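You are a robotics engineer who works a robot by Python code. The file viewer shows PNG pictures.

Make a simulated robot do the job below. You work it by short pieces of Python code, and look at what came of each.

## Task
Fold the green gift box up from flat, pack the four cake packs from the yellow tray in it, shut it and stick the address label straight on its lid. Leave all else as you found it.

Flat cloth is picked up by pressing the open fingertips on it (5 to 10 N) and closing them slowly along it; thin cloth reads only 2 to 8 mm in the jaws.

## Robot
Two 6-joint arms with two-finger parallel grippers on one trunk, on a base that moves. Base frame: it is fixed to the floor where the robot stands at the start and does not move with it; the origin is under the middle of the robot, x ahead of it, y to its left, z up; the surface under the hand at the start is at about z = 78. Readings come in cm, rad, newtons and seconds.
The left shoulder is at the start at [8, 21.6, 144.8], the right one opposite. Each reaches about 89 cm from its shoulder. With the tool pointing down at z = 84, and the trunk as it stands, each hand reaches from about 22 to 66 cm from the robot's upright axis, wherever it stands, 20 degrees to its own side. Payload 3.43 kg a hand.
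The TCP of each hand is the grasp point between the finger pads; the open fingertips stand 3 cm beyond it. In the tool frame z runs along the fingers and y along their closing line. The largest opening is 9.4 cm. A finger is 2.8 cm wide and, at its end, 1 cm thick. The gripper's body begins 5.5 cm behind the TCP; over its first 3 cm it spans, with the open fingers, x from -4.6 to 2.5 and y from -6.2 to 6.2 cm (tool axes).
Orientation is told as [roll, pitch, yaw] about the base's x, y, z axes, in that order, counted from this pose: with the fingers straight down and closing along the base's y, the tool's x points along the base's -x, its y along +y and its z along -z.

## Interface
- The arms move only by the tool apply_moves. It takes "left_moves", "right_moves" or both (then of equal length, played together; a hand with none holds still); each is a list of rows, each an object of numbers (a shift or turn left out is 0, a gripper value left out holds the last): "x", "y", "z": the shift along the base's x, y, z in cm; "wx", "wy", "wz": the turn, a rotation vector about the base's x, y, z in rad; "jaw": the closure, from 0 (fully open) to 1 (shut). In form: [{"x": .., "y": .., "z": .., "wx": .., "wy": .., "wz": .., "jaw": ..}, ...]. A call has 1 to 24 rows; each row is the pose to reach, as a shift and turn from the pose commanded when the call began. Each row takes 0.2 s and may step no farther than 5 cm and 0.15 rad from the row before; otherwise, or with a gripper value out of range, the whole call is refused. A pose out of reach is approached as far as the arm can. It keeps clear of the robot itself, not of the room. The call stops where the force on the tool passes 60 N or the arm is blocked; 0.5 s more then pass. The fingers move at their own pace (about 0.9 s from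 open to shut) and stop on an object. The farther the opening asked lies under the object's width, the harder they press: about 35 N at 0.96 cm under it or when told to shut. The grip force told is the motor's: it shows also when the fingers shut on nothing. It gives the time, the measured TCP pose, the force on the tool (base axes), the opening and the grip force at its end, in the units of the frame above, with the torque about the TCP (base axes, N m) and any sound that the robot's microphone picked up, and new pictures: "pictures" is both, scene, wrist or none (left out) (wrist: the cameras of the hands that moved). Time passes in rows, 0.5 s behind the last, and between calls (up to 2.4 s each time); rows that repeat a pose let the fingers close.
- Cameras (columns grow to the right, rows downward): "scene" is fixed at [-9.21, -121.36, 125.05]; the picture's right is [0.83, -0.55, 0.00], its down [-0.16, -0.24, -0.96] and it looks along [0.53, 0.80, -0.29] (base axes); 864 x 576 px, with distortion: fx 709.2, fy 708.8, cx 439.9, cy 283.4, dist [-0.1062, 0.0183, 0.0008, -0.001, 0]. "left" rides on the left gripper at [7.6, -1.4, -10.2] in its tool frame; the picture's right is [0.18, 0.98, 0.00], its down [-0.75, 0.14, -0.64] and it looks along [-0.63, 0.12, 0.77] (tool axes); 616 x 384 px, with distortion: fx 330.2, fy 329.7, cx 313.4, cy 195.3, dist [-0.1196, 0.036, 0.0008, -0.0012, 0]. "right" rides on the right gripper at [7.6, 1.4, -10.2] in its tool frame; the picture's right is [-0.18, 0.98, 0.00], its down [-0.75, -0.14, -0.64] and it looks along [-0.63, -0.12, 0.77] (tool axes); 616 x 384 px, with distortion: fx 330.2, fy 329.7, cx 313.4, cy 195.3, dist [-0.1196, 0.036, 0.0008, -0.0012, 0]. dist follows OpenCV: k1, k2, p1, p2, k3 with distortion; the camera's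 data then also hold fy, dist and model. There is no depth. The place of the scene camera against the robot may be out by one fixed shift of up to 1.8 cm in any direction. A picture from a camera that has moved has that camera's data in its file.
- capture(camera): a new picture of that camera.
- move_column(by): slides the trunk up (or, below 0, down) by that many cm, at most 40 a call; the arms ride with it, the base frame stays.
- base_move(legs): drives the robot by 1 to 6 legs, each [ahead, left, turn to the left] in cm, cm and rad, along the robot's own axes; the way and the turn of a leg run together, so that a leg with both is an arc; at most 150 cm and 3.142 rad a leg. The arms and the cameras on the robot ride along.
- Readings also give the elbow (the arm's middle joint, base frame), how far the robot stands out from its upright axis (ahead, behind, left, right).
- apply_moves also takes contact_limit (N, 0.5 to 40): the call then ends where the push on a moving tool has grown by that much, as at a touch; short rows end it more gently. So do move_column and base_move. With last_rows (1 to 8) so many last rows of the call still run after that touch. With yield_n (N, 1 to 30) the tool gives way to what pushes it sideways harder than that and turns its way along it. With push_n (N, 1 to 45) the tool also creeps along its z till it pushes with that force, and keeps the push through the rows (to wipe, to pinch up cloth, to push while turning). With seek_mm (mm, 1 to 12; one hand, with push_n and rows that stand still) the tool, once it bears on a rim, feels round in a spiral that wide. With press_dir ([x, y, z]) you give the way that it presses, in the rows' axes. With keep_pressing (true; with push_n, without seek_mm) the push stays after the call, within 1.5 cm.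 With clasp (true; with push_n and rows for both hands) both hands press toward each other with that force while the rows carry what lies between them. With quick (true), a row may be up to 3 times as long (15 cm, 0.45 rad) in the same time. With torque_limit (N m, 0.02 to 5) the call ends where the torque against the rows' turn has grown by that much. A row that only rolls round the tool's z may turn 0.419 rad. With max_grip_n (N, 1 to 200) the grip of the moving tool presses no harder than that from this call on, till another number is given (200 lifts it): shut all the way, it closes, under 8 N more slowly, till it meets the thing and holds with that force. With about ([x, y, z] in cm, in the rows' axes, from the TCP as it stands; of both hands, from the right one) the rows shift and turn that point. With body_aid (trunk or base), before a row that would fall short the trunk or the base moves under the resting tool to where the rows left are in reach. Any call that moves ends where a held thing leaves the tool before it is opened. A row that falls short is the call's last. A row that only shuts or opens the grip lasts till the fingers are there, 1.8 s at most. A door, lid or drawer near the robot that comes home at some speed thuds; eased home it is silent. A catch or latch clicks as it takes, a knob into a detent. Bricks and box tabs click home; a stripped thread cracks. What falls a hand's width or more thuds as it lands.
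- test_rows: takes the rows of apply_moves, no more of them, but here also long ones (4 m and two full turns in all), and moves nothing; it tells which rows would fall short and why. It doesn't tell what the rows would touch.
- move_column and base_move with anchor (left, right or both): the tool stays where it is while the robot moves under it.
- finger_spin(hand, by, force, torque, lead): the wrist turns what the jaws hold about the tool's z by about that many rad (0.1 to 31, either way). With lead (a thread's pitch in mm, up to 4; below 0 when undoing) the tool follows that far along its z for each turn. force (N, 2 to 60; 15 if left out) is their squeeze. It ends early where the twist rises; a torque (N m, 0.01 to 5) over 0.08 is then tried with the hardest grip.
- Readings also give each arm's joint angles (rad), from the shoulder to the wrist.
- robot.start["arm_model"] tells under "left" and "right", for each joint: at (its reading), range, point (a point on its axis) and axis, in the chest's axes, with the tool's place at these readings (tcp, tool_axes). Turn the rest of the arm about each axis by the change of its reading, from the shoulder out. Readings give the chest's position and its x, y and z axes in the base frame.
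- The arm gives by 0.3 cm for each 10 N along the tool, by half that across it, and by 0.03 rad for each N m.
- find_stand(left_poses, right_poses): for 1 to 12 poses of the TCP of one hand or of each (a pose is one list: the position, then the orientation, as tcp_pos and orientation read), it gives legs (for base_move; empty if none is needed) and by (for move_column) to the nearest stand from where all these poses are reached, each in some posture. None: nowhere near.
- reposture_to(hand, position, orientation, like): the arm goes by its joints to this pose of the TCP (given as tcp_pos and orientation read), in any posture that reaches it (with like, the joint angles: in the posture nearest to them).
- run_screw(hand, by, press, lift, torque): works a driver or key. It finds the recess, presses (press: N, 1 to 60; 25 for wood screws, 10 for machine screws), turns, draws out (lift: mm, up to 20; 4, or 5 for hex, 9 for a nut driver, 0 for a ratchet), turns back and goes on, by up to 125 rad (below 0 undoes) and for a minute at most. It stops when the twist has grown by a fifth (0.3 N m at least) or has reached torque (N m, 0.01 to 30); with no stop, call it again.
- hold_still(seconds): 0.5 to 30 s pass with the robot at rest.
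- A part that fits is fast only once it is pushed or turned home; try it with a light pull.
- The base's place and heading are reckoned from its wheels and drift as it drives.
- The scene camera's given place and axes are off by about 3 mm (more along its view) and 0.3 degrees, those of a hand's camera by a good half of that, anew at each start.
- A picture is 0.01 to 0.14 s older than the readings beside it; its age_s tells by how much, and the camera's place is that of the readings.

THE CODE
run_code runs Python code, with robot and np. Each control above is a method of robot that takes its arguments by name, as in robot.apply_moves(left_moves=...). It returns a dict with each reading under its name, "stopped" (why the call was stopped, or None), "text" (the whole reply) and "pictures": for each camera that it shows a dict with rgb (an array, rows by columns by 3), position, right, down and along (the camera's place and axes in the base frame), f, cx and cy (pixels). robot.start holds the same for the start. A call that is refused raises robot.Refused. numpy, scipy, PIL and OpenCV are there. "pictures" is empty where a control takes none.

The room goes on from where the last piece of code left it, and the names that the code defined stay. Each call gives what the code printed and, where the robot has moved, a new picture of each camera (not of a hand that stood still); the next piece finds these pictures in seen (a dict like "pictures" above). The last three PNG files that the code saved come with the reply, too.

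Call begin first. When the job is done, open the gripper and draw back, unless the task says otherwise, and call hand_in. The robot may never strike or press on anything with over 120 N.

Request:
begin()

```text
The code runs in /workdir/runs/start0.
time_s: 0.0
left_tcp_pos: [58.05, 28.99, 103.91]
left_orientation: [-0.001, 0.0, 0.001]
left_contact_force: [0.0, -0.4, 0.1]
left_moment: [-0.01, 0.02, 0.02]
left_opening: 9.43
left_grip_force: 0.0
left_joint angles: [0.145, 0.485, 0.0, 1.522, 0.0, -2.007, -0.145]
left_elbow: [27.75, 24.71, 114.38]
right_tcp_pos: [60.26, -19.09, 102.48]
right_orientation: [-0.001, -0.001, 0.001]
right_contact_force: [-0.3, 0.4, -0.5]
right_moment: [-0.03, 0.0, 0.0]
right_opening: 9.42
right_grip_force: 0.1
right_joint angles: [-0.047, 0.524, 0.0, 1.412, 0.0, -1.936, 0.047]
right_elbow: [29.39, -20.61, 115.28]
trunk travel left (down, up): [-77.9, 6.1]
robot x, y, heading: [0.28, -0.31, -0.0]
stands out: [64.9, 33.2, 35.1, 30.4]
chest position: [0.01, 0.12, 144.74]
chest axes: [[1.0, 0.0, -0.0003], [0.0, 1.0, 0.0], [0.0003, 0.0, 1.0]]
at 0 s; pictures: scene, right, left
```

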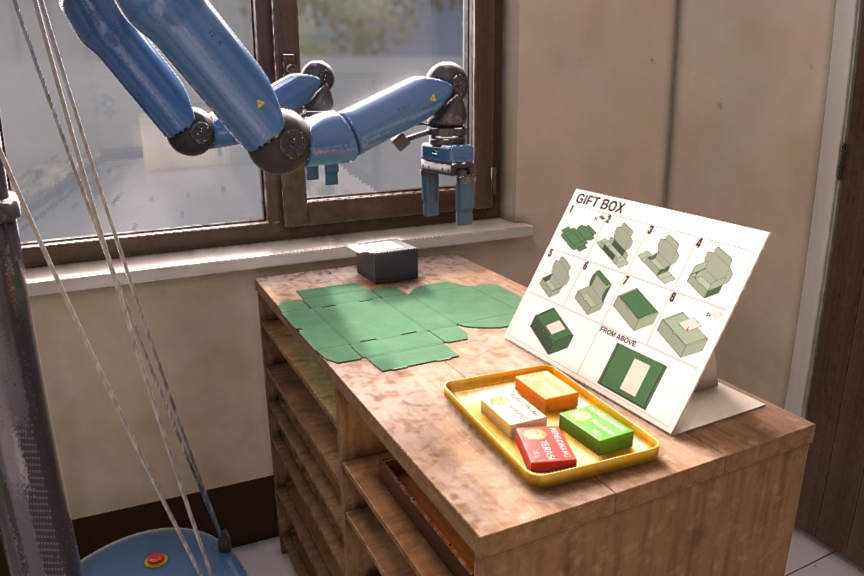

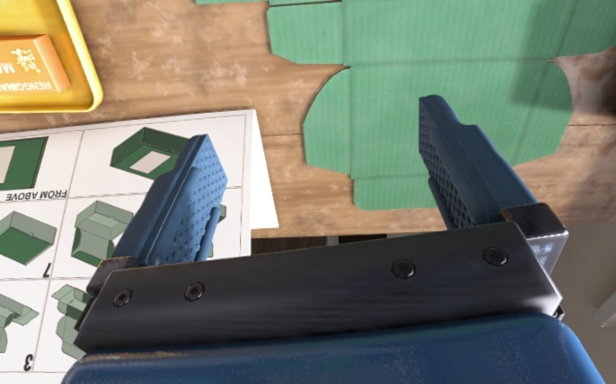

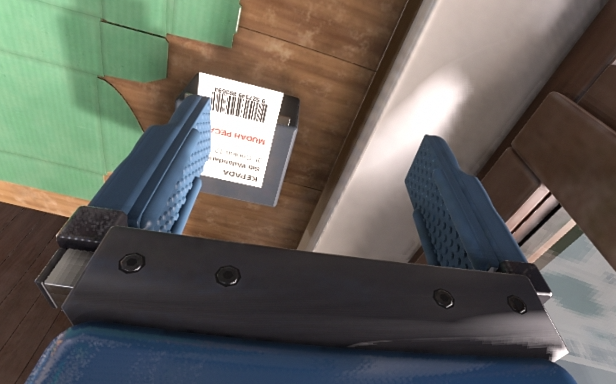

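```python
import cv2, json
from PIL import Image
print(robot.start.keys())
for k,v in robot.start['pictures'].items():
    print(k,{a:(b if a!='rgb' else b.shape) for a,b in v.items()})
print(robot.start['arm_model'])
im=robot.start['pictures']['scene']['rgb']
Image.fromarray(im[170:450,490:790]).resize((1200,1120),Image.LANCZOS).save('card.png')
Image.fromarray(im[220:400,250:550]).resize((1500,900),Image.LANCZOS).save('blank.png')
```

```text
dict_keys(['stopped', 'text', 'time_s', 'left_tcp_pos', 'left_orientation', 'left_contact_force', 'left_moment', 'left_opening', 'left_grip_force', 'left_joint angles', 'left_elbow', 'right_tcp_pos', 'right_orientation', 'right_contact_force', 'right_moment', 'right_opening', 'right_grip_force', 'right_joint angles', 'right_elbow', 'trunk travel left (down, up)', 'robot x, y, heading', 'stands out', 'chest position', 'chest axes', 'pictures', 'arm_model'])
scene {'position': array([  -9.21, -121.36,  125.05]), 'right': array([ 0.8334, -0.5526,  0.    ]), 'down': array([-0.1582, -0.2386, -0.9582]), 'along': array([ 0.5295,  0.7986, -0.2863]), 'f': 709.2, 'cx': 439.9, 'cy': 283.4, 'fy': 708.8, 'dist': array([-0.1062,  0.0183,  0.0008, -0.001 ,  0.    ]), 'model': 'radial', 'age_s': 0.11, 'rgb': (576, 864, 3)}
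right {'position': array([ 52.61, -17.61, 112.84]), 'right': array([ 1.861e-01,  9.825e-01, -1.000e-04]), 'down': array([ 0.7539, -0.1428,  0.6413]), 'along': array([ 0.6302, -0.1194, -0.7672]), 'f': 330.2, 'cx': 313.4, 'cy': 195.3, 'fy': 329.7, 'dist': array([-0.1196,  0.036 ,  0.0008, -0.0012,  0.    ]), 'model': 'radial', 'age_s': 0.036, 'rgb': (384, 616, 3)}
left {'position': array([ 50.46,  27.52, 114.23]), 'right': array([-1.858e-01,  9.826e-01,  7.000e-04]), 'down': array([0.7538, 0.142 , 0.6415]), 'along': array([ 0.6304,  0.1196, -0.767 ]), 'f': 330.2, 'cx': 313.4, 'cy': 195.3, 'fy': 329.7, 'dist': array([-0.1196,  0.036 ,  0.0008, -0.0012,  0.    ]), 'model': 'radial', 'age_s': 0.046, 'rgb': (384, 616, 3)}
{'left': {'at': [0.14539, 0.4852, 0.0, 1.5214, 0.0, -2.00661, -0.14539], 'range': [[-1.8675, 1.8675], [-1.15192, 2.16421], [0.0, 0.0], [0.03491, 2.56563], [-2.86234, 2.86234], [-2.00713, 2.00713], [-3.00197, 3.00197]], 'point': [[7.96, 21.56, 10.21], [7.96, 21.56, 0.02], [12.98, 22.29, -9.59], [27.93, 24.48, -30.3], [38.59, 26.04, -29.37], [57.96, 28.88, -20.25], [57.96, 28.88, -27.25]], 'axis': [[-0.0003, 0.0, 1.0], [0.1448, -0.9895, 0.0], [0.0, 0.0, 0.0], [0.1448, -0.9895, 0.0], [-0.8969, -0.1313, -0.4224], [0.1448, -0.9895, 0.0], [-0.0002, -0.0001, 1.0]], 'slides': [False, False, False, False, False, False, False], 'tcp': [57.97, 28.88, -40.75], 'tool_axes': [[-1.0, -0.0001, -0.0002], [-0.0001, 1.0, 0.0001], [0.0002, 0.0001, -1.0]]}, 'right': {'at': [-0.04695, 0.5229, 0.0, 1.41215, 0.0, -1.93487, 0.04677], 'range': [[-1.8675, 1.8675], [-1.15192, 2.16421], [0.0, 0.0], [0.03491, 2.56563], [-2.86234, 2.86234], [-2.00713, 2.00713], [-3.00197, 3.00197]], 'point': [[7.96, -21.57, 10.21], [7.96, -21.57, 0.02], [13.38, -21.31, -9.4], [29.25, -20.57, -29.53], [40.05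, -20.06, -29.36], [60.2, -19.11, -21.67], [60.21, -19.11, -28.67]], 'axis': [[0.0003, 0.0, -1.0], [0.0469, -0.9989, 0.0], [0.0, 0.0, 0.0], [0.0469, -0.9989, 0.0], [0.9333, 0.0438, 0.3564], [0.0469, -0.9989, 0.0], [0.0003, 0.0, -1.0]], 'slides': [False, False, False, False, False, False, False], 'tcp': [60.21, -19.11, -42.17], 'tool_axes': [[-1.0, 0.0, -0.0003], [0.0, 1.0, 0.0], [0.0003, 0.0, -1.0]]}}
at 0 s; pictures: card.png, blank.png
```

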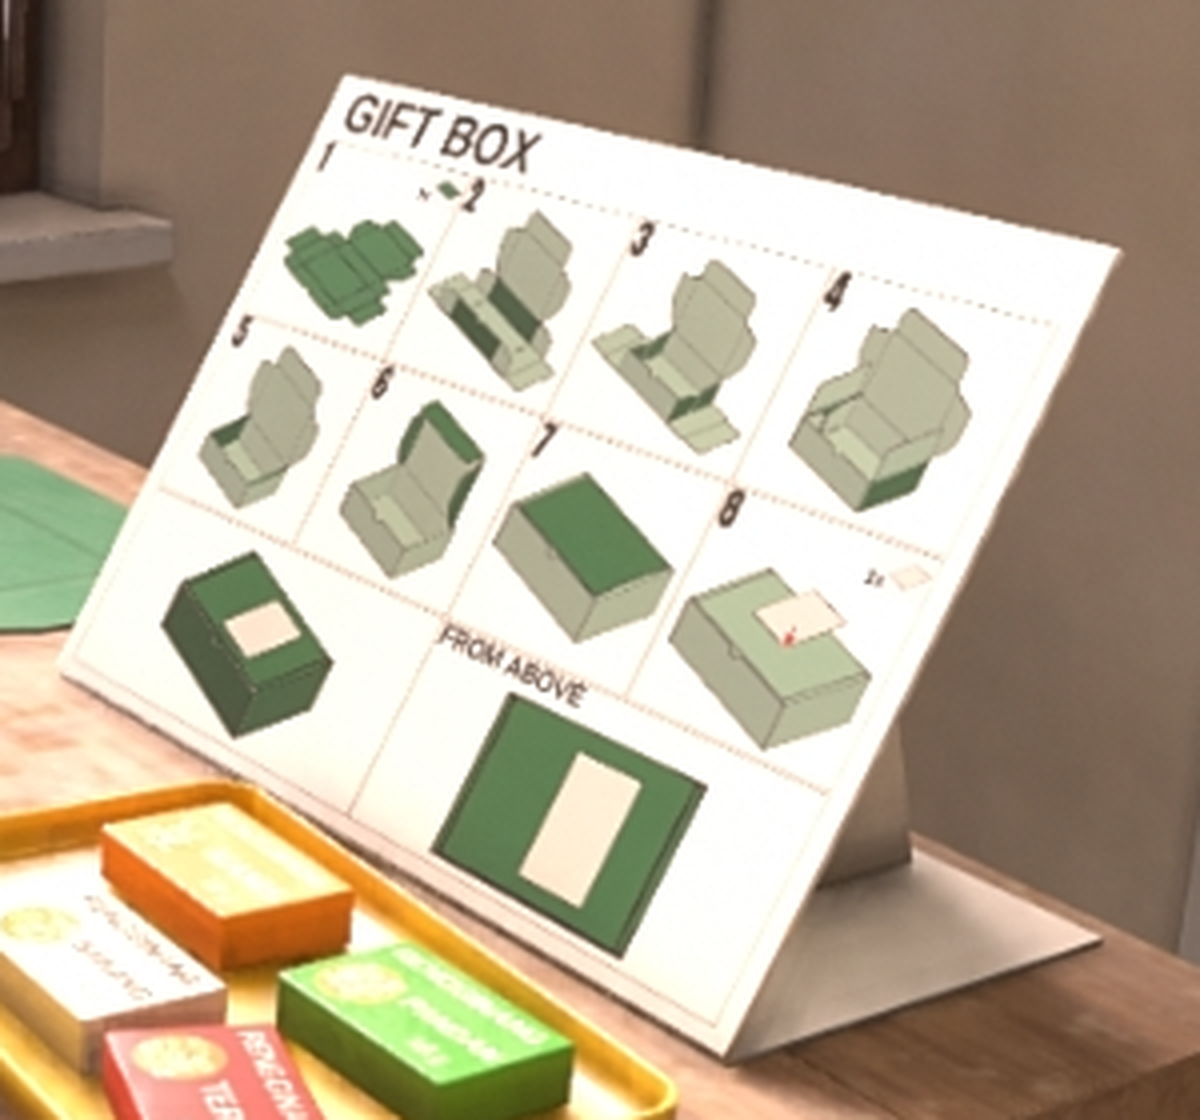

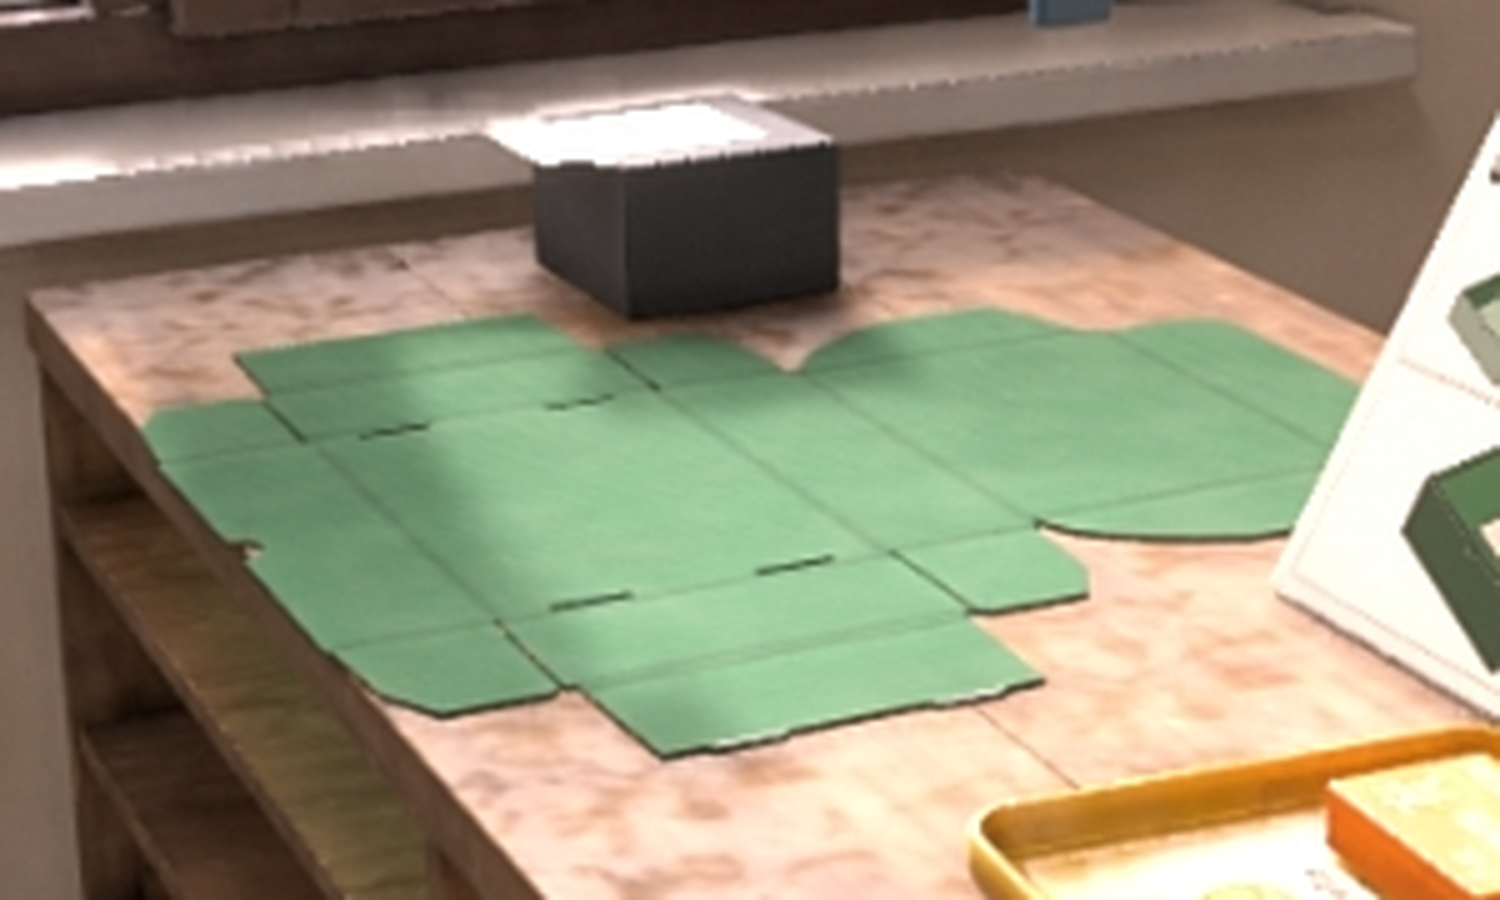

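```python
from scipy.spatial.transform import Rotation as Rot
np.set_printoptions(precision=2,suppress=True,linewidth=150)
R0=np.diag([-1.,1,-1])
def o2R(o): return Rot.from_euler('xyz',o).as_matrix()@R0
def R2o(R): return Rot.from_matrix(R@R0).as_euler('xyz')
def Kof(c): return np.array([[c['f'],0,c['cx']],[0,c['fy'],c['cy']],[0,0,1.]])
def Rof(c): return np.array([c['right'],c['down'],c['along']])
def ray(c,uv):
    uv=np.array(uv,float).reshape(-1,1,2)
    n=cv2.undistortPointsIter(uv,Kof(c),np.array(c['dist']),None,None,(3,50,1e-8)).reshape(-1,2)
    d=np.c_[n,np.ones(len(n))]@Rof(c)
    return d/np.linalg.norm(d,axis=1,keepdims=True)
def onz(c,uv,z):
    d=ray(c,uv); p=np.array(c['position'])
    return p+d*((z-p[2])/d[:,2:3])
def proj(c,P):
    P=np.array(P,float).reshape(-1,3)
    Q=(P-np.array(c['position']))@Rof(c).T
    x=Q[:,0]/Q[:,2]; y=Q[:,1]/Q[:,2]
    k1,k2,p1,p2,k3=c['dist']; r2=x*x+y*y
    s=1+k1*r2+k2*r2*r2+k3*r2**3
    xd=x*s+2*p1*x*y+p2*(r2+2*x*x); yd=y*s+p1*(r2+2*y*y)+2*p2*x*y
    out=np.c_[c['f']*xd+c['cx'],c['fy']*yd+c['cy']]
    out[(Q[:,2]<=0)|(r2>3)]=-1000
    return out
def tri(obs):
    A=np.zeros((3,3));b=np.zeros(3)
    for c,uv in obs:
        d=ray(c,uv)[0];M=np.eye(3)-np.outer(d,d);A+=M;b+=M@np.array(c['position'])
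    p=np.linalg.solve(A,b)
    return p,[np.round(proj(c,p)[0]-uv,1) for c,uv in obs]
def ortho(c,z,xr,yr,s=15,name=None,grid=5):
    # top view: up = +x, left = +y
    xs=np.arange(xr[1],xr[0],-1/s); ys=np.arange(yr[1],yr[0],-1/s)
    Y,X=np.meshgrid(ys,xs)
    uv=proj(c,np.c_[X.ravel(),Y.ravel(),np.full(X.size,z)]).astype(np.float32)
    im=cv2.remap(np.ascontiguousarray(c['rgb']),uv[:,0].reshape(X.shape),uv[:,1].reshape(X.shape),cv2.INTER_CUBIC)
    if grid:
        for x in np.arange(np.ceil(xr[0]/grid)*grid,xr[1],grid):
            r=int(round((xr[1]-x)*s)); cv2.putText(im,'%g'%x,(2,r-2),0,0.45,(255,255,0),1)
            for y in np.arange(np.ceil(yr[0]/grid)*grid,yr[1],grid):
                cc=int(round((yr[1]-y)*s)); cv2.drawMarker(im,(cc,r),(255,0,255),cv2.MARKER_CROSS,7,1)
        for y in np.arange(np.ceil(yr[0]/grid)*grid,yr[1],grid):
            cc=int(round((yr[1]-y)*s)); cv2.putText(im,'%g'%y,(cc+2,12),0,0.45,(255,255,0),1)
    if name: Image.fromarray(im).save(name)
    return im
def crop(c,box,s,name):
    im=c['rgb'] if isinstance(c,dict) else c
    x0,y0,x1,y1=box
    Image.fromarray(im[y0:y1,x0:x1]).resize((int((x1-x0)*s),int((y1-y0)*s)),Image.BICUBIC).save(name)
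P0=robot.start['pictures']
ortho(P0['scene'],78,(25,100),(-85,55),9,'o1.png');
ortho(P0['right'],78,(25,100),(-85,55),9,'o2.png');
ortho(P0['left'],78,(25,100),(-85,55),9,'o3.png');
```

```text
at 0 s; pictures: o1.png, o2.png, o3.png
```

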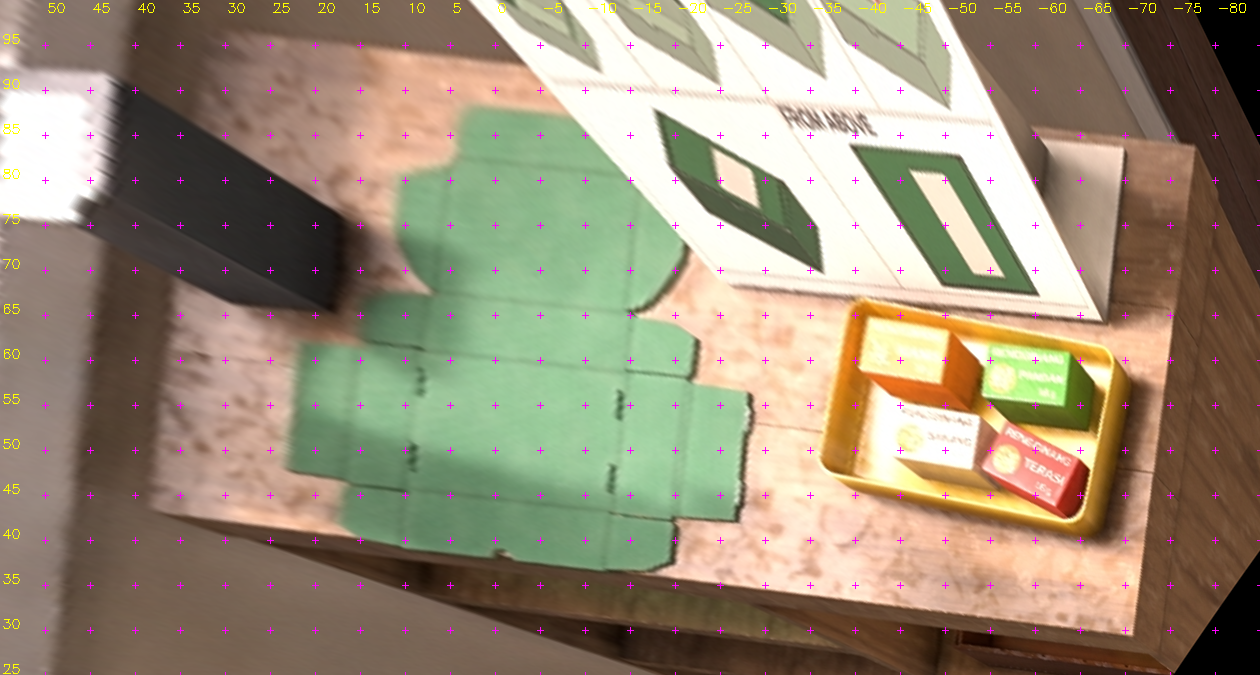

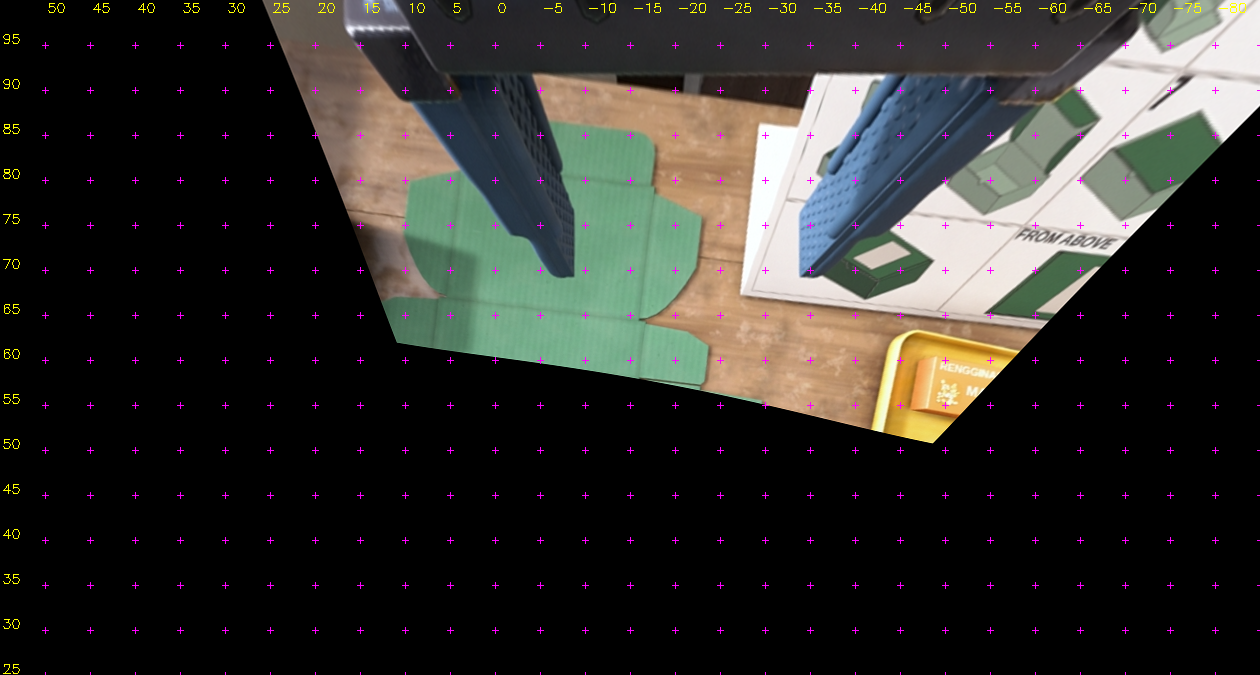

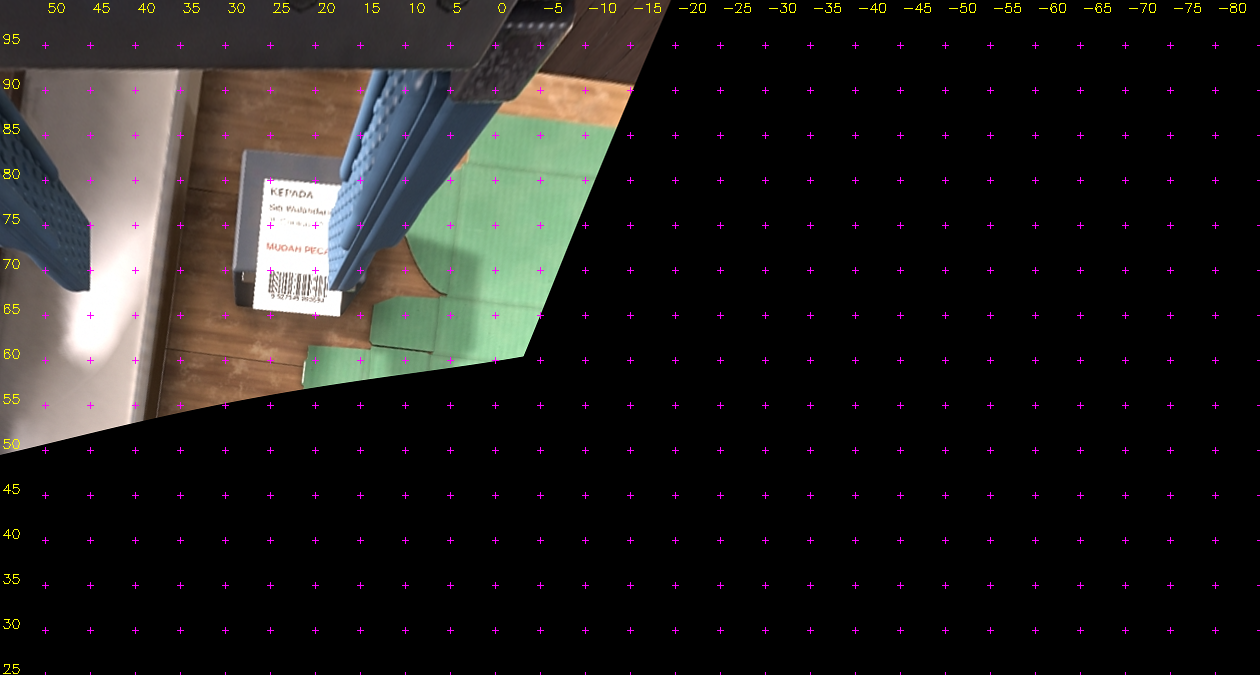

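```python
from scipy.optimize import least_squares
AM=robot.start['arm_model']
S={'last':robot.start}
def fk(h,q,chest=None):
    m=AM[h]; R=np.eye(3); t=np.zeros(3); pts=[]
    for i in range(7):
        p=np.array(m['point'][i]); pts.append(R@p+t)
        if i==2: continue
        a=np.array(m['axis'][i]); Ri=Rot.from_rotvec(a/np.linalg.norm(a)*(q[i]-m['at'][i])).as_matrix()
        t=R@(p-Ri@p)+t; R=R@Ri
    cp=np.array(S['last']['chest position']) if chest is None else np.array(chest)
    Cx=np.array(S['last']['chest axes']).T
    return Cx@(R@np.array(m['tcp'])+t)+cp, Cx@R@np.array(m['tool_axes']).T, np.array(pts)@Cx.T+cp
IDX=[0,1,3,4,5,6]
def ik(h,p,R,q0=None,chest=None):
    q0=np.array(S['last'][h+'_joint angles'] if q0 is None else q0,float)
    rg=np.array(AM[h]['range'])[IDX]
    def f(x):
        q=np.zeros(7);q[IDX]=x
        pp,RR,_=fk(h,q,chest)
        return np.r_[pp-p,20*Rot.from_matrix(RR@R.T).as_rotvec()]
    r=least_squares(f,np.clip(q0[IDX],rg[:,0]+1e-4,rg[:,1]-1e-4),bounds=(rg[:,0],rg[:,1]))
    q=np.zeros(7);q[IDX]=r.x
    return q,np.linalg.norm(r.fun)
def pose(h):
    r=S['last']; return np.array(r[h+'_tcp_pos'],float),o2R(r[h+'_orientation'])
CMD={h:pose(h) for h in('left','right')}
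def show(r,hs=('left','right')):
    print('t',r['time_s'],'stopped:',r['stopped'])
    for h in hs:
        print(' ',h,np.array(r[h+'_tcp_pos']),'o',np.round(r[h+'_orientation'],3).tolist(),'F',np.array(r[h+'_contact_force']),'M',np.array(r[h+'_moment']),'op',r[h+'_opening'],'g',r[h+'_grip_force'],'q',np.array(r[h+'_joint angles']))
    known=('time_s','left_','right_','trunk travel','robot x','stands out','chest ')
    for l in r['text'].split('\n'):
        if l.strip() and not l.startswith(known): print('  >>',l)
for h in('left','right'):
    print(fk(h,robot.start[h+'_joint angles'])[:2],pose(h))
print(robot.start['text'])
for h,y in(('left',10),('right',-10)):
  for x in (30,40,50,60):
    for z in (85,95,105,115):
        print(h,x,z,[round(ik(h,np.array([x,y,z]),o2R([0,pt,0]))[1],1) for pt in(-0.8,-0.4,0,0.3,0.6,0.9)])
```

```text
(array([ 57.96,  28.98, 103.98]), array([[-1., -0., -0.],
       [-0.,  1.,  0.],
       [ 0.,  0., -1.]])) (array([ 58.05,  28.99, 103.91]), array([[-1., -0.,  0.],
       [-0.,  1., -0.],
       [-0., -0., -1.]]))
(array([ 60.23, -18.99, 102.6 ]), array([[-1.,  0., -0.],
       [ 0.,  1., -0.],
       [ 0., -0., -1.]])) (array([ 60.26, -19.09, 102.48]), array([[-1., -0.,  0.],
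       [-0.,  1., -0.],
       [-0., -0., -1.]]))
time_s: 0.0
left_tcp_pos: [58.05, 28.99, 103.91]
left_orientation: [-0.001, 0.0, 0.001]
left_contact_force: [0.0, -0.4, 0.1]
left_moment: [-0.01, 0.02, 0.02]
left_opening: 9.43
left_grip_force: 0.0
left_joint angles: [0.145, 0.485, 0.0, 1.522, 0.0, -2.007, -0.145]
left_elbow: [27.75, 24.71, 114.38]
right_tcp_pos: [60.26, -19.09, 102.48]
right_orientation: [-0.001, -0.001, 0.001]
right_contact_force: [-0.3, 0.4, -0.5]
right_moment: [-0.03, 0.0, 0.0]
right_opening: 9.42
right_grip_force: 0.1
right_joint angles: [-0.047, 0.524, 0.0, 1.412, 0.0, -1.936, 0.047]
right_elbow: [29.39, -20.61, 115.28]
trunk travel left (down, up): [-77.9, 6.1]
robot x, y, heading: [0.28, -0.31, -0.0]
stands out: [64.9, 33.2, 35.1, 30.4]
chest position: [0.01, 0.12, 144.74]
chest axes: [[1.0, 0.0, -0.0003], [0.0, 1.0, 0.0], [0.0003, 0.0, 1.0]]
left 30 85 [np.float64(0.0), np.float64(0.0), np.float64(0.0), np.float64(0.0), np.float64(0.8), np.float64(3.5)]
left 30 95 [np.float64(0.0), np.float64(0.0), np.float64(0.0), np.float64(2.7), np.float64(7.2), np.float64(11.4)]
left 30 105 [np.float64(0.0), np.float64(0.0), np.float64(3.5), np.float64(8.0), np.float64(12.5), np.float64(16.7)]
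left 30 115 [np.float64(4.8), np.float64(6.1), np.float64(9.5), np.float64(13.3), np.float64(17.5), np.float64(21.2)]
left 40 85 [np.float64(0.0), np.float64(0.0), np.float64(0.0), np.float64(0.0), np.float64(0.0), np.float64(0.0)]
left 40 95 [np.float64(0.0), np.float64(0.0), np.float64(0.0), np.float64(2.7), np.float64(6.9), np.float64(4.5)]
left 40 105 [np.float64(0.0), np.float64(0.0), np.float64(3.8), np.float64(8.5), np.float64(13.0), np.float64(17.1)]
left 40 115 [np.float64(0.7), np.float64(2.7), np.float64(9.1), np.float64(13.8), np.float64(18.3), np.float64(21.9)]
left 50 85 [np.float64(0.0), np.float64(0.0), np.float64(0.0), np.float64(0.0), np.float64(0.8), np.float64(5.1)]
left 50 95 [np.float64(0.0), np.float64(0.0), np.float64(0.0), np.float64(0.6), np.float64(2.1), np.float64(1.0)]
left 50 105 [np.float64(0.0), np.float64(0.0), np.float64(2.6), np.float64(7.1), np.float64(6.2), np.float64(3.7)]
left 50 115 [np.float64(0.0), np.float64(1.5), np.float64(8.0), np.float64(12.7), np.float64(17.0), np.float64(10.3)]
left 60 85 [np.float64(0.0), np.float64(0.0), np.float64(0.0), np.float64(2.3), np.float64(6.4), np.float64(10.7)]
left 60 95 [np.float64(0.0), np.float64(0.0), np.float64(0.0), np.float64(0.0), np.float64(2.9), np.float64(7.1)]
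left 60 105 [np.float64(0.0), np.float64(0.0), np.float64(0.0), np.float64(2.0), np.float64(0.1), np.float64(4.3)]
left 60 115 [np.float64(0.0), np.float64(0.0), np.float64(5.0), np.float64(5.9), np.float64(1.7), np.float64(5.2)]
right 30 85 [np.float64(0.0), np.float64(0.0), np.float64(0.0), np.float64(0.0), np.float64(0.8), np.float64(3.5)]
right 30 95 [np.float64(0.0), np.float64(0.0), np.float64(0.0), np.float64(2.7), np.float64(7.2), np.float64(11.4)]
right 30 105 [np.float64(0.0), np.float64(0.0), np.float64(3.5), np.float64(8.0), np.float64(12.5), np.float64(16.8)]
right 30 115 [np.float64(5.0), np.float64(6.1), np.float64(9.5), np.float64(13.3), np.float64(17.5), np.float64(21.3)]
right 40 85 [np.float64(0.0), np.float64(0.0), np.float64(0.0), np.float64(0.0), np.float64(0.0), np.float64(0.0)]
right 40 95 [np.float64(0.0), np.float64(0.0), np.float64(0.0), np.float64(2.8), np.float64(6.9), np.float64(4.6)]
right 40 105 [np.float64(0.0), np.float64(0.0), np.float64(3.8), np.float64(8.5), np.float64(13.1), np.float64(17.2)]
right 40 115 [np.float64(0.8), np.float64(2.7), np.float64(9.1), np.float64(13.9), np.float64(18.3), np.float64(22.0)]
right 50 85 [np.float64(0.0), np.float64(0.0), np.float64(0.0), np.float64(0.0), np.float64(0.8), np.float64(5.1)]
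right 50 95 [np.float64(0.0), np.float64(0.0), np.float64(0.0), np.float64(0.6), np.float64(2.1), np.float64(1.0)]
right 50 105 [np.float64(0.0), np.float64(0.0), np.float64(2.7), np.float64(7.1), np.float64(6.2), np.float64(3.7)]
right 50 115 [np.float64(0.0), np.float64(1.5), np.float64(8.0), np.float64(12.7), np.float64(17.0), np.float64(10.4)]
right 60 85 [np.float64(0.0), np.float64(0.0), np.float64(0.0), np.float64(2.3), np.float64(6.4), np.float64(10.6)]
right 60 95 [np.float64(0.0), np.float64(0.0), np.float64(0.0), np.float64(0.0), np.float64(2.9), np.float64(7.1)]
right 60 105 [np.float64(0.0), np.float64(0.0), np.float64(0.0), np.float64(2.0), np.float64(0.1), np.float64(4.3)]
right 60 115 [np.float64(0.0), np.float64(0.0), np.float64(5.0), np.float64(5.9), np.float64(1.8), np.float64(5.2)]
at 0 s; pictures: none, as the robot has not moved
```

```python
from scipy.spatial.transform import Slerp
HS=('left','right')
def rv(R): return Rot.from_matrix(R).as_rotvec()
def RV(v): return Rot.from_rotvec(v).as_matrix()
def upd(r):
    S['last']=r; return r
def rows_of(h,path):
    p0,Rc=CMD[h]; out=[]
    for w in path:
        d=np.array(w[0])-p0; v=rv(w[1]@Rc.T)
        row=dict(x=float(d[0]),y=float(d[1]),z=float(d[2]),wx=float(v[0]),wy=float(v[1]),wz=float(v[2]))
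        if len(w)>2 and w[2] is not None: row['jaw']=float(w[2])
        out.append(row)
    return out
def play(paths,quiet=False,**kw):
    n=len(next(iter(paths.values()))); i=0; r=None
    nch=int(np.ceil(n/24)); ch=int(np.ceil(n/nch))
    while i<n:
        seg={h:paths[h][i:i+ch] for h in paths}
        r=upd(robot.apply_moves(**{h+'_moves':rows_of(h,seg[h]) for h in seg},**kw))
        for h in seg:
            tp,tR=np.array(seg[h][-1][0],float),seg[h][-1][1]
            mp,mR=pose(h)
            if r['stopped'] or kw.get('push_n') or kw.get('yield_n') or np.linalg.norm(mp-tp)>1.2 or np.linalg.norm(rv(mR@tR.T))>0.08:
                if not r['stopped'] and not kw.get('push_n') and not kw.get('yield_n'): print('!! short',h,mp-tp,rv(mR@tR.T))
                CMD[h]=(mp,mR)
            else: CMD[h]=(tp,tR)
        if r['stopped']: break
        i+=ch
    if not quiet: show(r,list(paths))
    return r
def interp(a,b,n,jaw=None):
    v=rv(b[1]@a[1].T)
    return [(np.array(a[0])+(np.array(b[0])-np.array(a[0]))*k/n,RV(v*k/n)@a[1],jaw) for k in range(1,n+1)]
def nsteps(a,b,step,ang):
    return max(1,int(np.ceil(max(np.linalg.norm(np.array(b[0])-np.array(a[0]))/step,np.linalg.norm(rv(b[1]@a[1].T))/ang)-1e-6)))
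def norm_t(h,t):
    p=CMD[h][0] if t[0] is None else np.array(t[0],float)
    R=t[1] if len(t)>1 else None
    if R is None: R=CMD[h][1]
    R=np.array(R,float)
    if R.shape==(3,): R=o2R(R)
    return (p,R,t[2] if len(t)>2 else None)
def chk(h,path):
    q=None;worst=0;qs=[]
    for w in path:
        q,e=ik(h,np.array(w[0]),w[1],q); worst=max(worst,e); qs.append(q)
    return worst,np.array(qs)
def go(left=None,right=None,step=3.,ang=0.12,hold=0,force=False,**kw):
    T={h:norm_t(h,t) for h,t in(('left',left),('right',right)) if t is not None}
    n=max(nsteps(CMD[h],T[h],step,ang) for h in T)
    paths={h:interp(CMD[h],T[h],n,T[h][2])+[T[h]]*hold for h in T}
    for h in paths:
        e,qs=chk(h,paths[h])
        if e>0.3 and not force: raise RuntimeError('unreachable %s %.2f %s'%(h,e,qs[-1]))
    return play(paths,**kw)
def cap(n):
    r=robot.capture(camera=n); return r['pictures'][n]
go(left=([38,8,99],[0,0,0]),right=([55,-43,100],[0,-0.7,0]))
```

```text
Traceback (most recent call last):
  File "code4", line 60, in <module>
    go(left=([38,8,99],[0,0,0]),right=([55,-43,100],[0,-0.7,0]))
    ~~^^^^^^^^^^^^^^^^^^^^^^^^^^^^^^^^^^^^^^^^^^^^^^^^^^^^^^^^^^
  File "code4", line 56, in go
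    if e>0.3 and not force: raise RuntimeError('unreachable %s %.2f %s'%(h,e,qs[-1]))
                            ^^^^^^^^^^^^^^^^^^^^^^^^^^^^^^^^^^^^^^^^^^^^^^^^^^^^^^^^^
RuntimeError: unreachable left 1.27 [-0.43 -0.03  0.    2.07  0.   -2.01  0.43]
at 0 s; pictures: none, as the robot has not moved
```

```python
go(left=([38,8,98],[0,-0.1,0]),right=([55,-43,100],[0,-0.7,0]))
```

```text
Traceback (most recent call last):
  File "code5", line 2, in <module>
    go(left=([38,8,98],[0,-0.1,0]),right=([55,-43,100],[0,-0.7,0]))
    ~~^^^^^^^^^^^^^^^^^^^^^^^^^^^^^^^^^^^^^^^^^^^^^^^^^^^^^^^^^^^^^
  File "code4", line 56, in go
    if e>0.3 and not force: raise RuntimeError('unreachable %s %.2f %s'%(h,e,qs[-1]))
                            ^^^^^^^^^^^^^^^^^^^^^^^^^^^^^^^^^^^^^^^^^^^^^^^^^^^^^^^^^
RuntimeError: unreachable left 0.44 [-0.45 -0.08  0.    2.09 -0.05 -1.92  0.44]
at 0 s; pictures: none, as the robot has not moved
```

```python
go(left=([54,24,100],[0,-0.15,0]),quiet=True)
go(left=([38,8,99],[0,-0.15,0]),right=([55,-43,100],[0,-0.7,0]))
```

```text
t 3.5 stopped: None
  left [37.96  7.86 99.1 ] o [0.0, -0.15, 0.003] F [-0.3  0.7 -0.2] M [-0.03  0.   -0.03] op 9.43 g 0.1 q [-0.47 -0.1   0.    2.14 -0.07 -1.91  0.45]
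  right [ 54.93 -42.95 100.01] o [0.004, -0.695, -0.005] F [ 0.2  0.2 -0.1] M [ 0.   -0.02  0.01] op 9.42 g 0.0 q [ 0.57  0.14  0.    1.75  0.37 -1.29 -0.56]
  >> left joints allow a turn about the tool's z of: [3.316, -2.443]
  >> right joints allow a turn about the tool's z of: [3.491, -2.443]
at 4 s; pictures: scene, right, left
```

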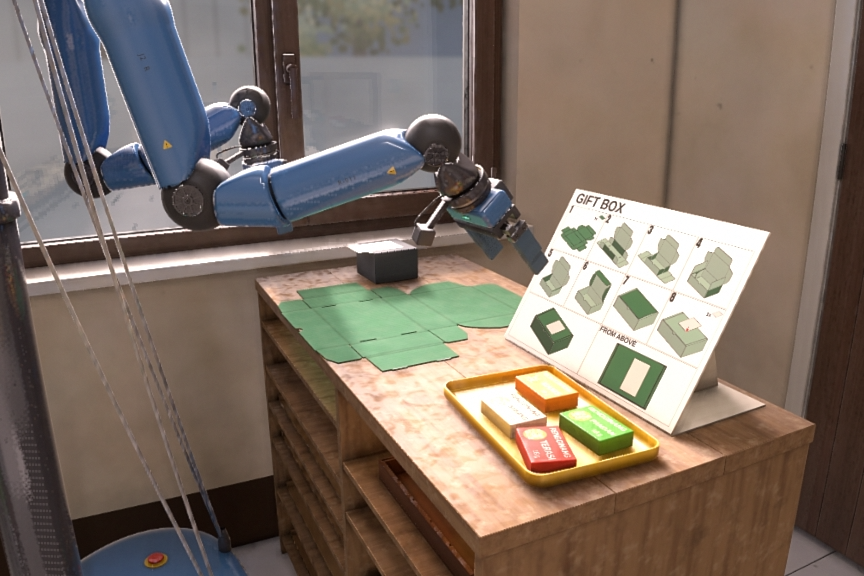

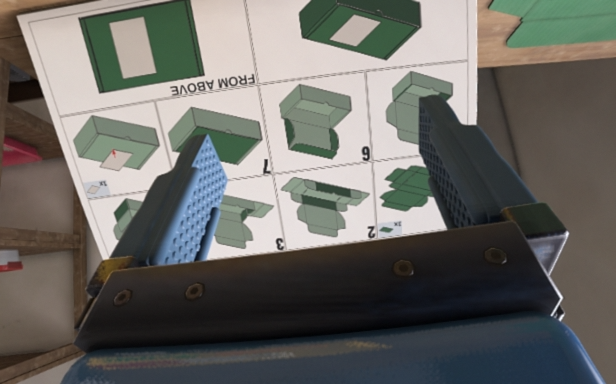

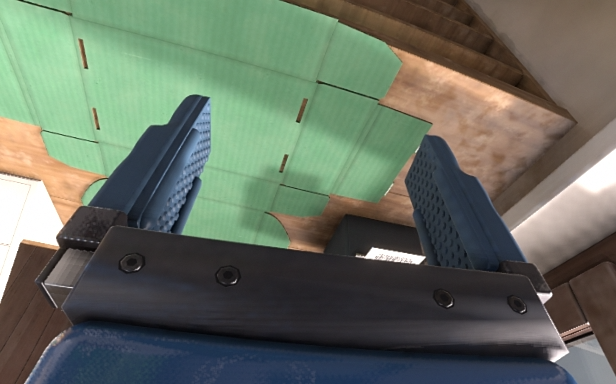

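```python
V={}
V['L1']=seen['left']; V['R1']=seen['right']
print(tri([(seen['scene'],(577,189)),]+[(seen['right'],(470,200))])) 
go(left=([34,-2,97],[0,-0.1,0]),right=([64,-38,105],[0,-0.95,0]))
V['L2']=cap('left'); V['R2']=cap('right')
go(right=([64,-53,105],[0,-0.95,0]))
V['R3']=cap('right')
for k in('R2','R3'):
    Image.fromarray(V[k]['rgb'][:260][::-1,::-1]).resize((1540,650),Image.BICUBIC).save(k+'.png')
ortho(V['L2'],78.2,(33,70),(-32,28),22,'o1.png');
```

```text
(array([ 84.5 , -26.67, 101.46]), [array([ 0.5, 15.3]), array([ 8. , 21.9])])
t 4.9 stopped: None
  left [33.84 -2.31 97.01] o [0.0, -0.101, 0.003] F [ 0.5 -0.5 -0.5] M [ 0.01  0.01 -0.02] op 9.43 g 0.1 q [-0.79 -0.02  0.    1.99 -0.08 -1.9   0.76]
  right [ 64.09 -38.14 104.93] o [0.008, -0.95, -0.007] F [-0.6  0.8 -0.3] M [ 0.06 -0.02  0.01] op 9.42 g 0.0 q [ 0.4   0.22  0.    1.68  0.38 -1.02 -0.45]
  >> left joints allow a turn about the tool's z of: [3.665, -2.094]
  >> right joints allow a turn about the tool's z of: [3.316, -2.443]
t 6.4 stopped: None
  right [ 63.99 -52.98 105.  ] o [0.01, -0.948, -0.008] F [ 0.6  0.2 -0.6] M [-0.05  0.03  0.01] op 9.42 g 0.0 q [ 0.68  0.43  0.    1.37  0.62 -1.06 -0.77]
  >> right joints allow a turn about the tool's z of: [3.665, -2.094]
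at 6 s; pictures: scene, right, left, R2.png, R3.png, o1.png
```

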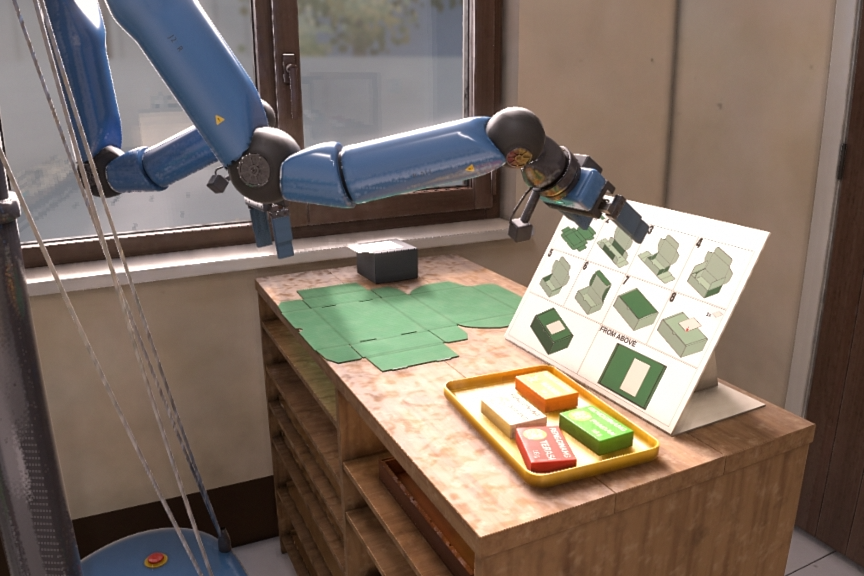

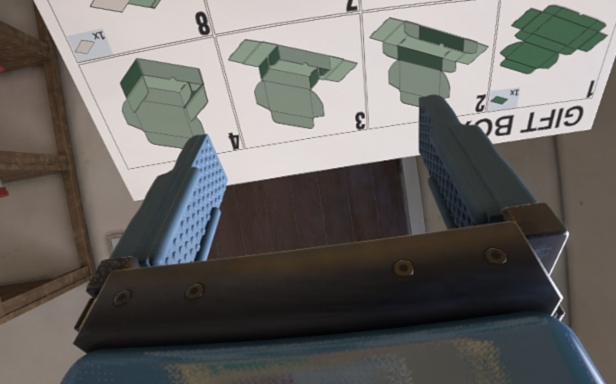

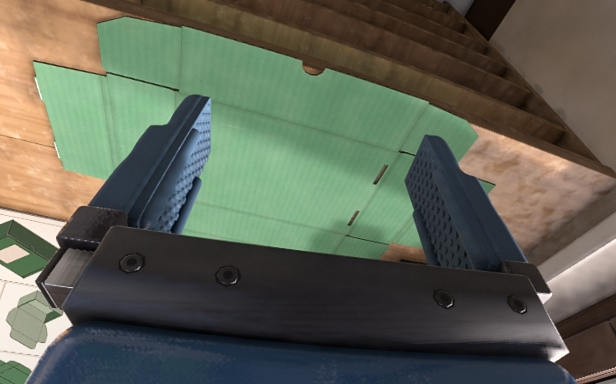

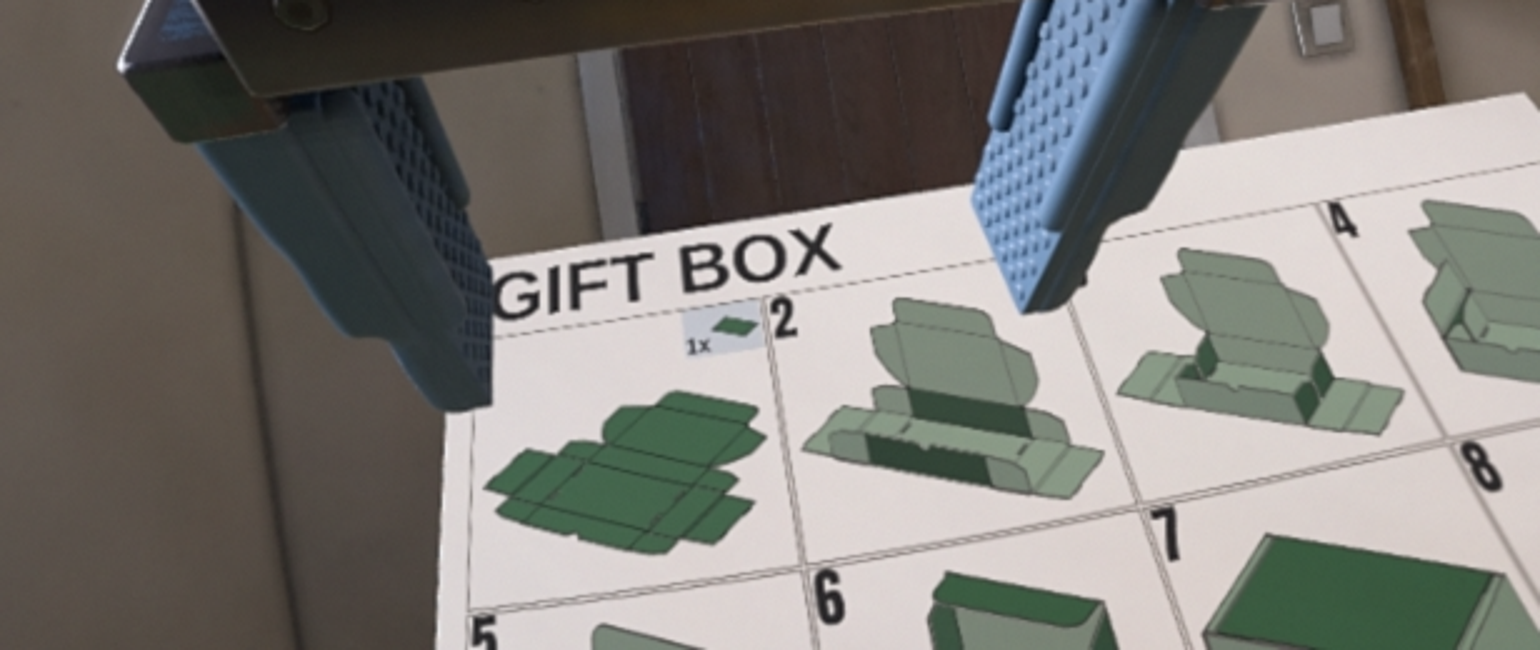

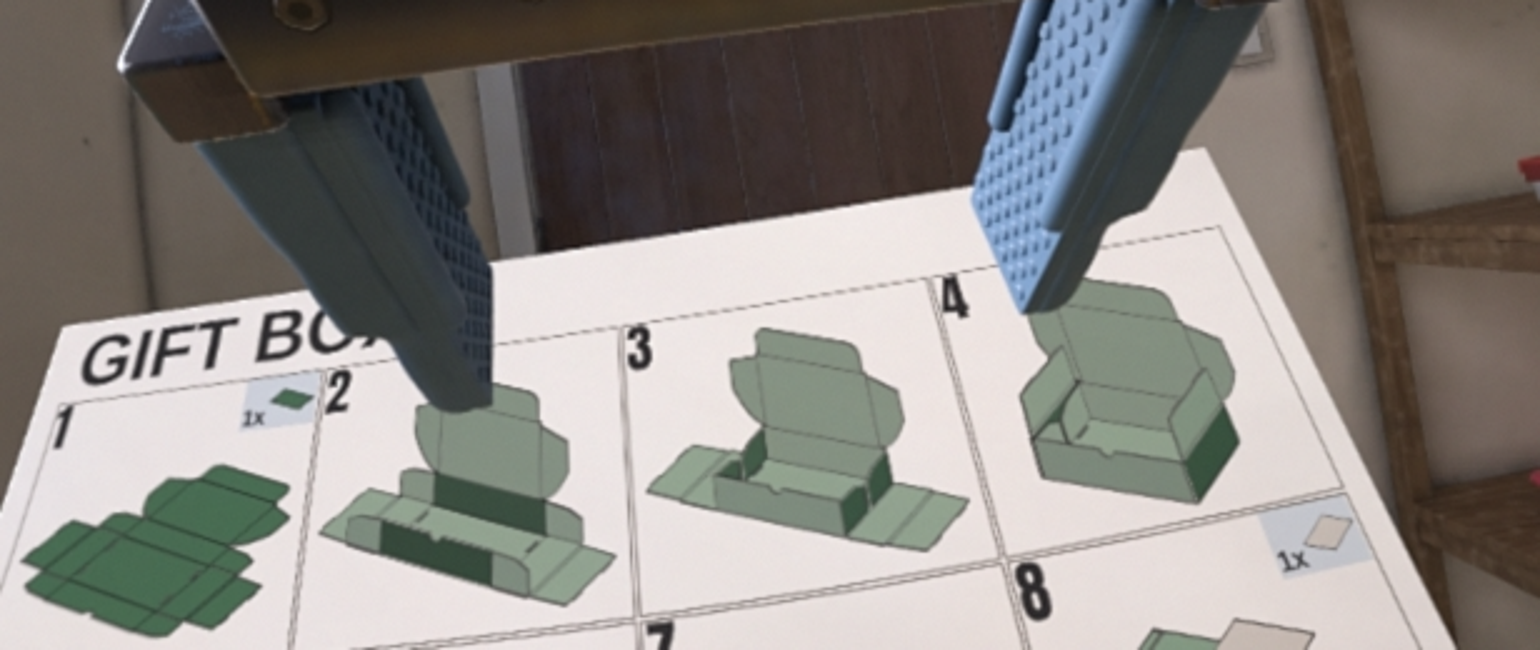

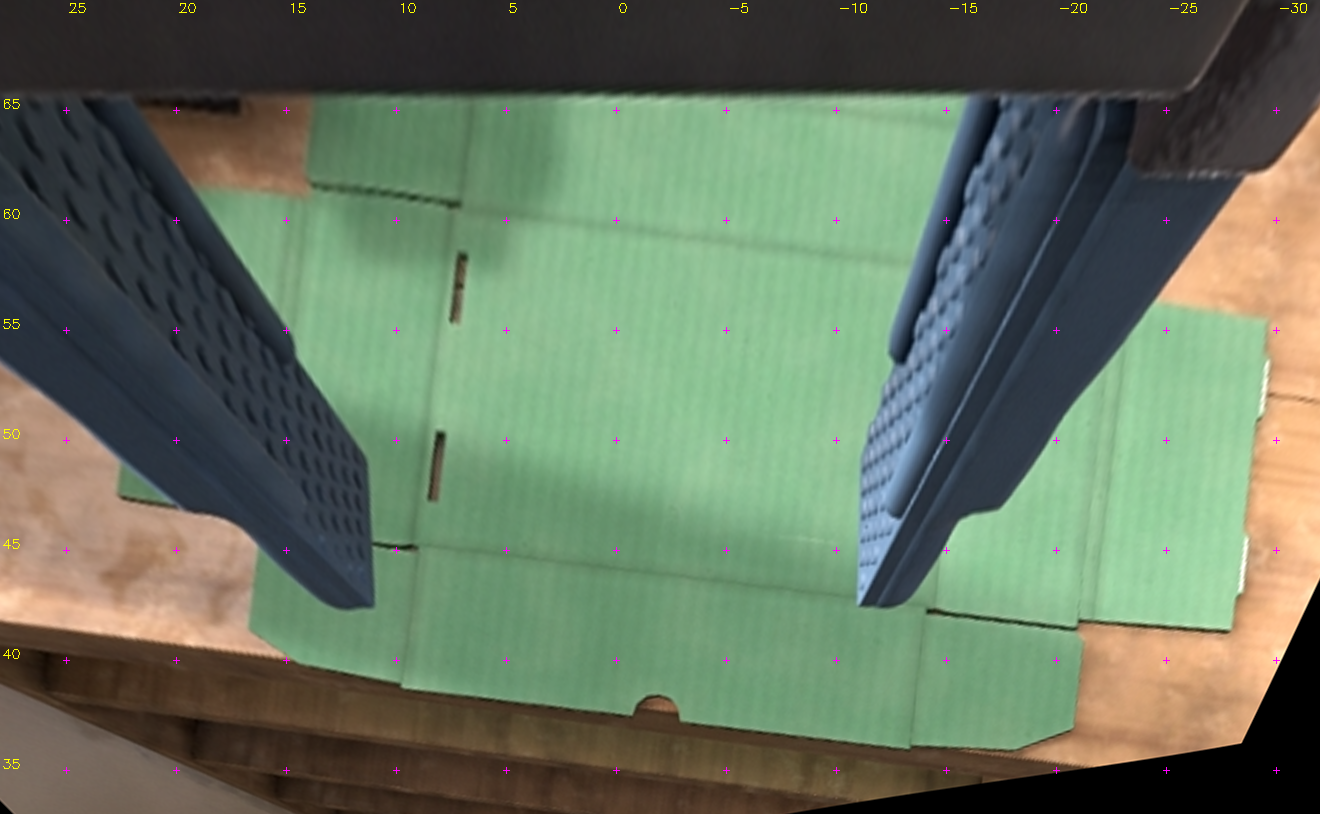

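```python
go(right=([64,-53,99],[0,-0.8,0]),quiet=True)
V['R4']=cap('right')
go(right=([64,-38,99],[0,-0.8,0]),quiet=True)
V['R5']=cap('right')
for k in('R4','R5'):
    Image.fromarray(V[k]['rgb'][:260][::-1,::-1]).resize((1540,650),Image.BICUBIC).save(k+'.png')
go(right=([48,-32,98],[0,-0.1,0]),left=([36,12,96],[0,-0.05,0],1.0))
V['R6']=cap('right');V['L3']=cap('left')
ortho(V['L3'],78.2,(33,70),(-22,38),22,'o1.png');
```

```text
t 10.6 stopped: None
  left [35.81 12.1  95.95] o [0.0, -0.049, 0.0] F [-0.2 -0.7 -0.5] M [-0.01  0.    0.02] op 0.01 g 25.3 q [-0.34 -0.17  0.    2.11 -0.02 -1.89  0.34]
  right [ 48.01 -32.05  98.01] o [-0.003, -0.102, -0.002] F [-0.2  0.5  0.5] M [-0.02  0.01  0.01] op 9.42 g 0.1 q [ 0.27  0.14  0.    1.83  0.03 -1.87 -0.26]
  >> left joints allow a turn about the tool's z of: [3.316, -2.618]
  >> right joints allow a turn about the tool's z of: [3.142, -2.618]
at 11 s; pictures: scene, right, left, R4.png, R5.png, o1.png
```

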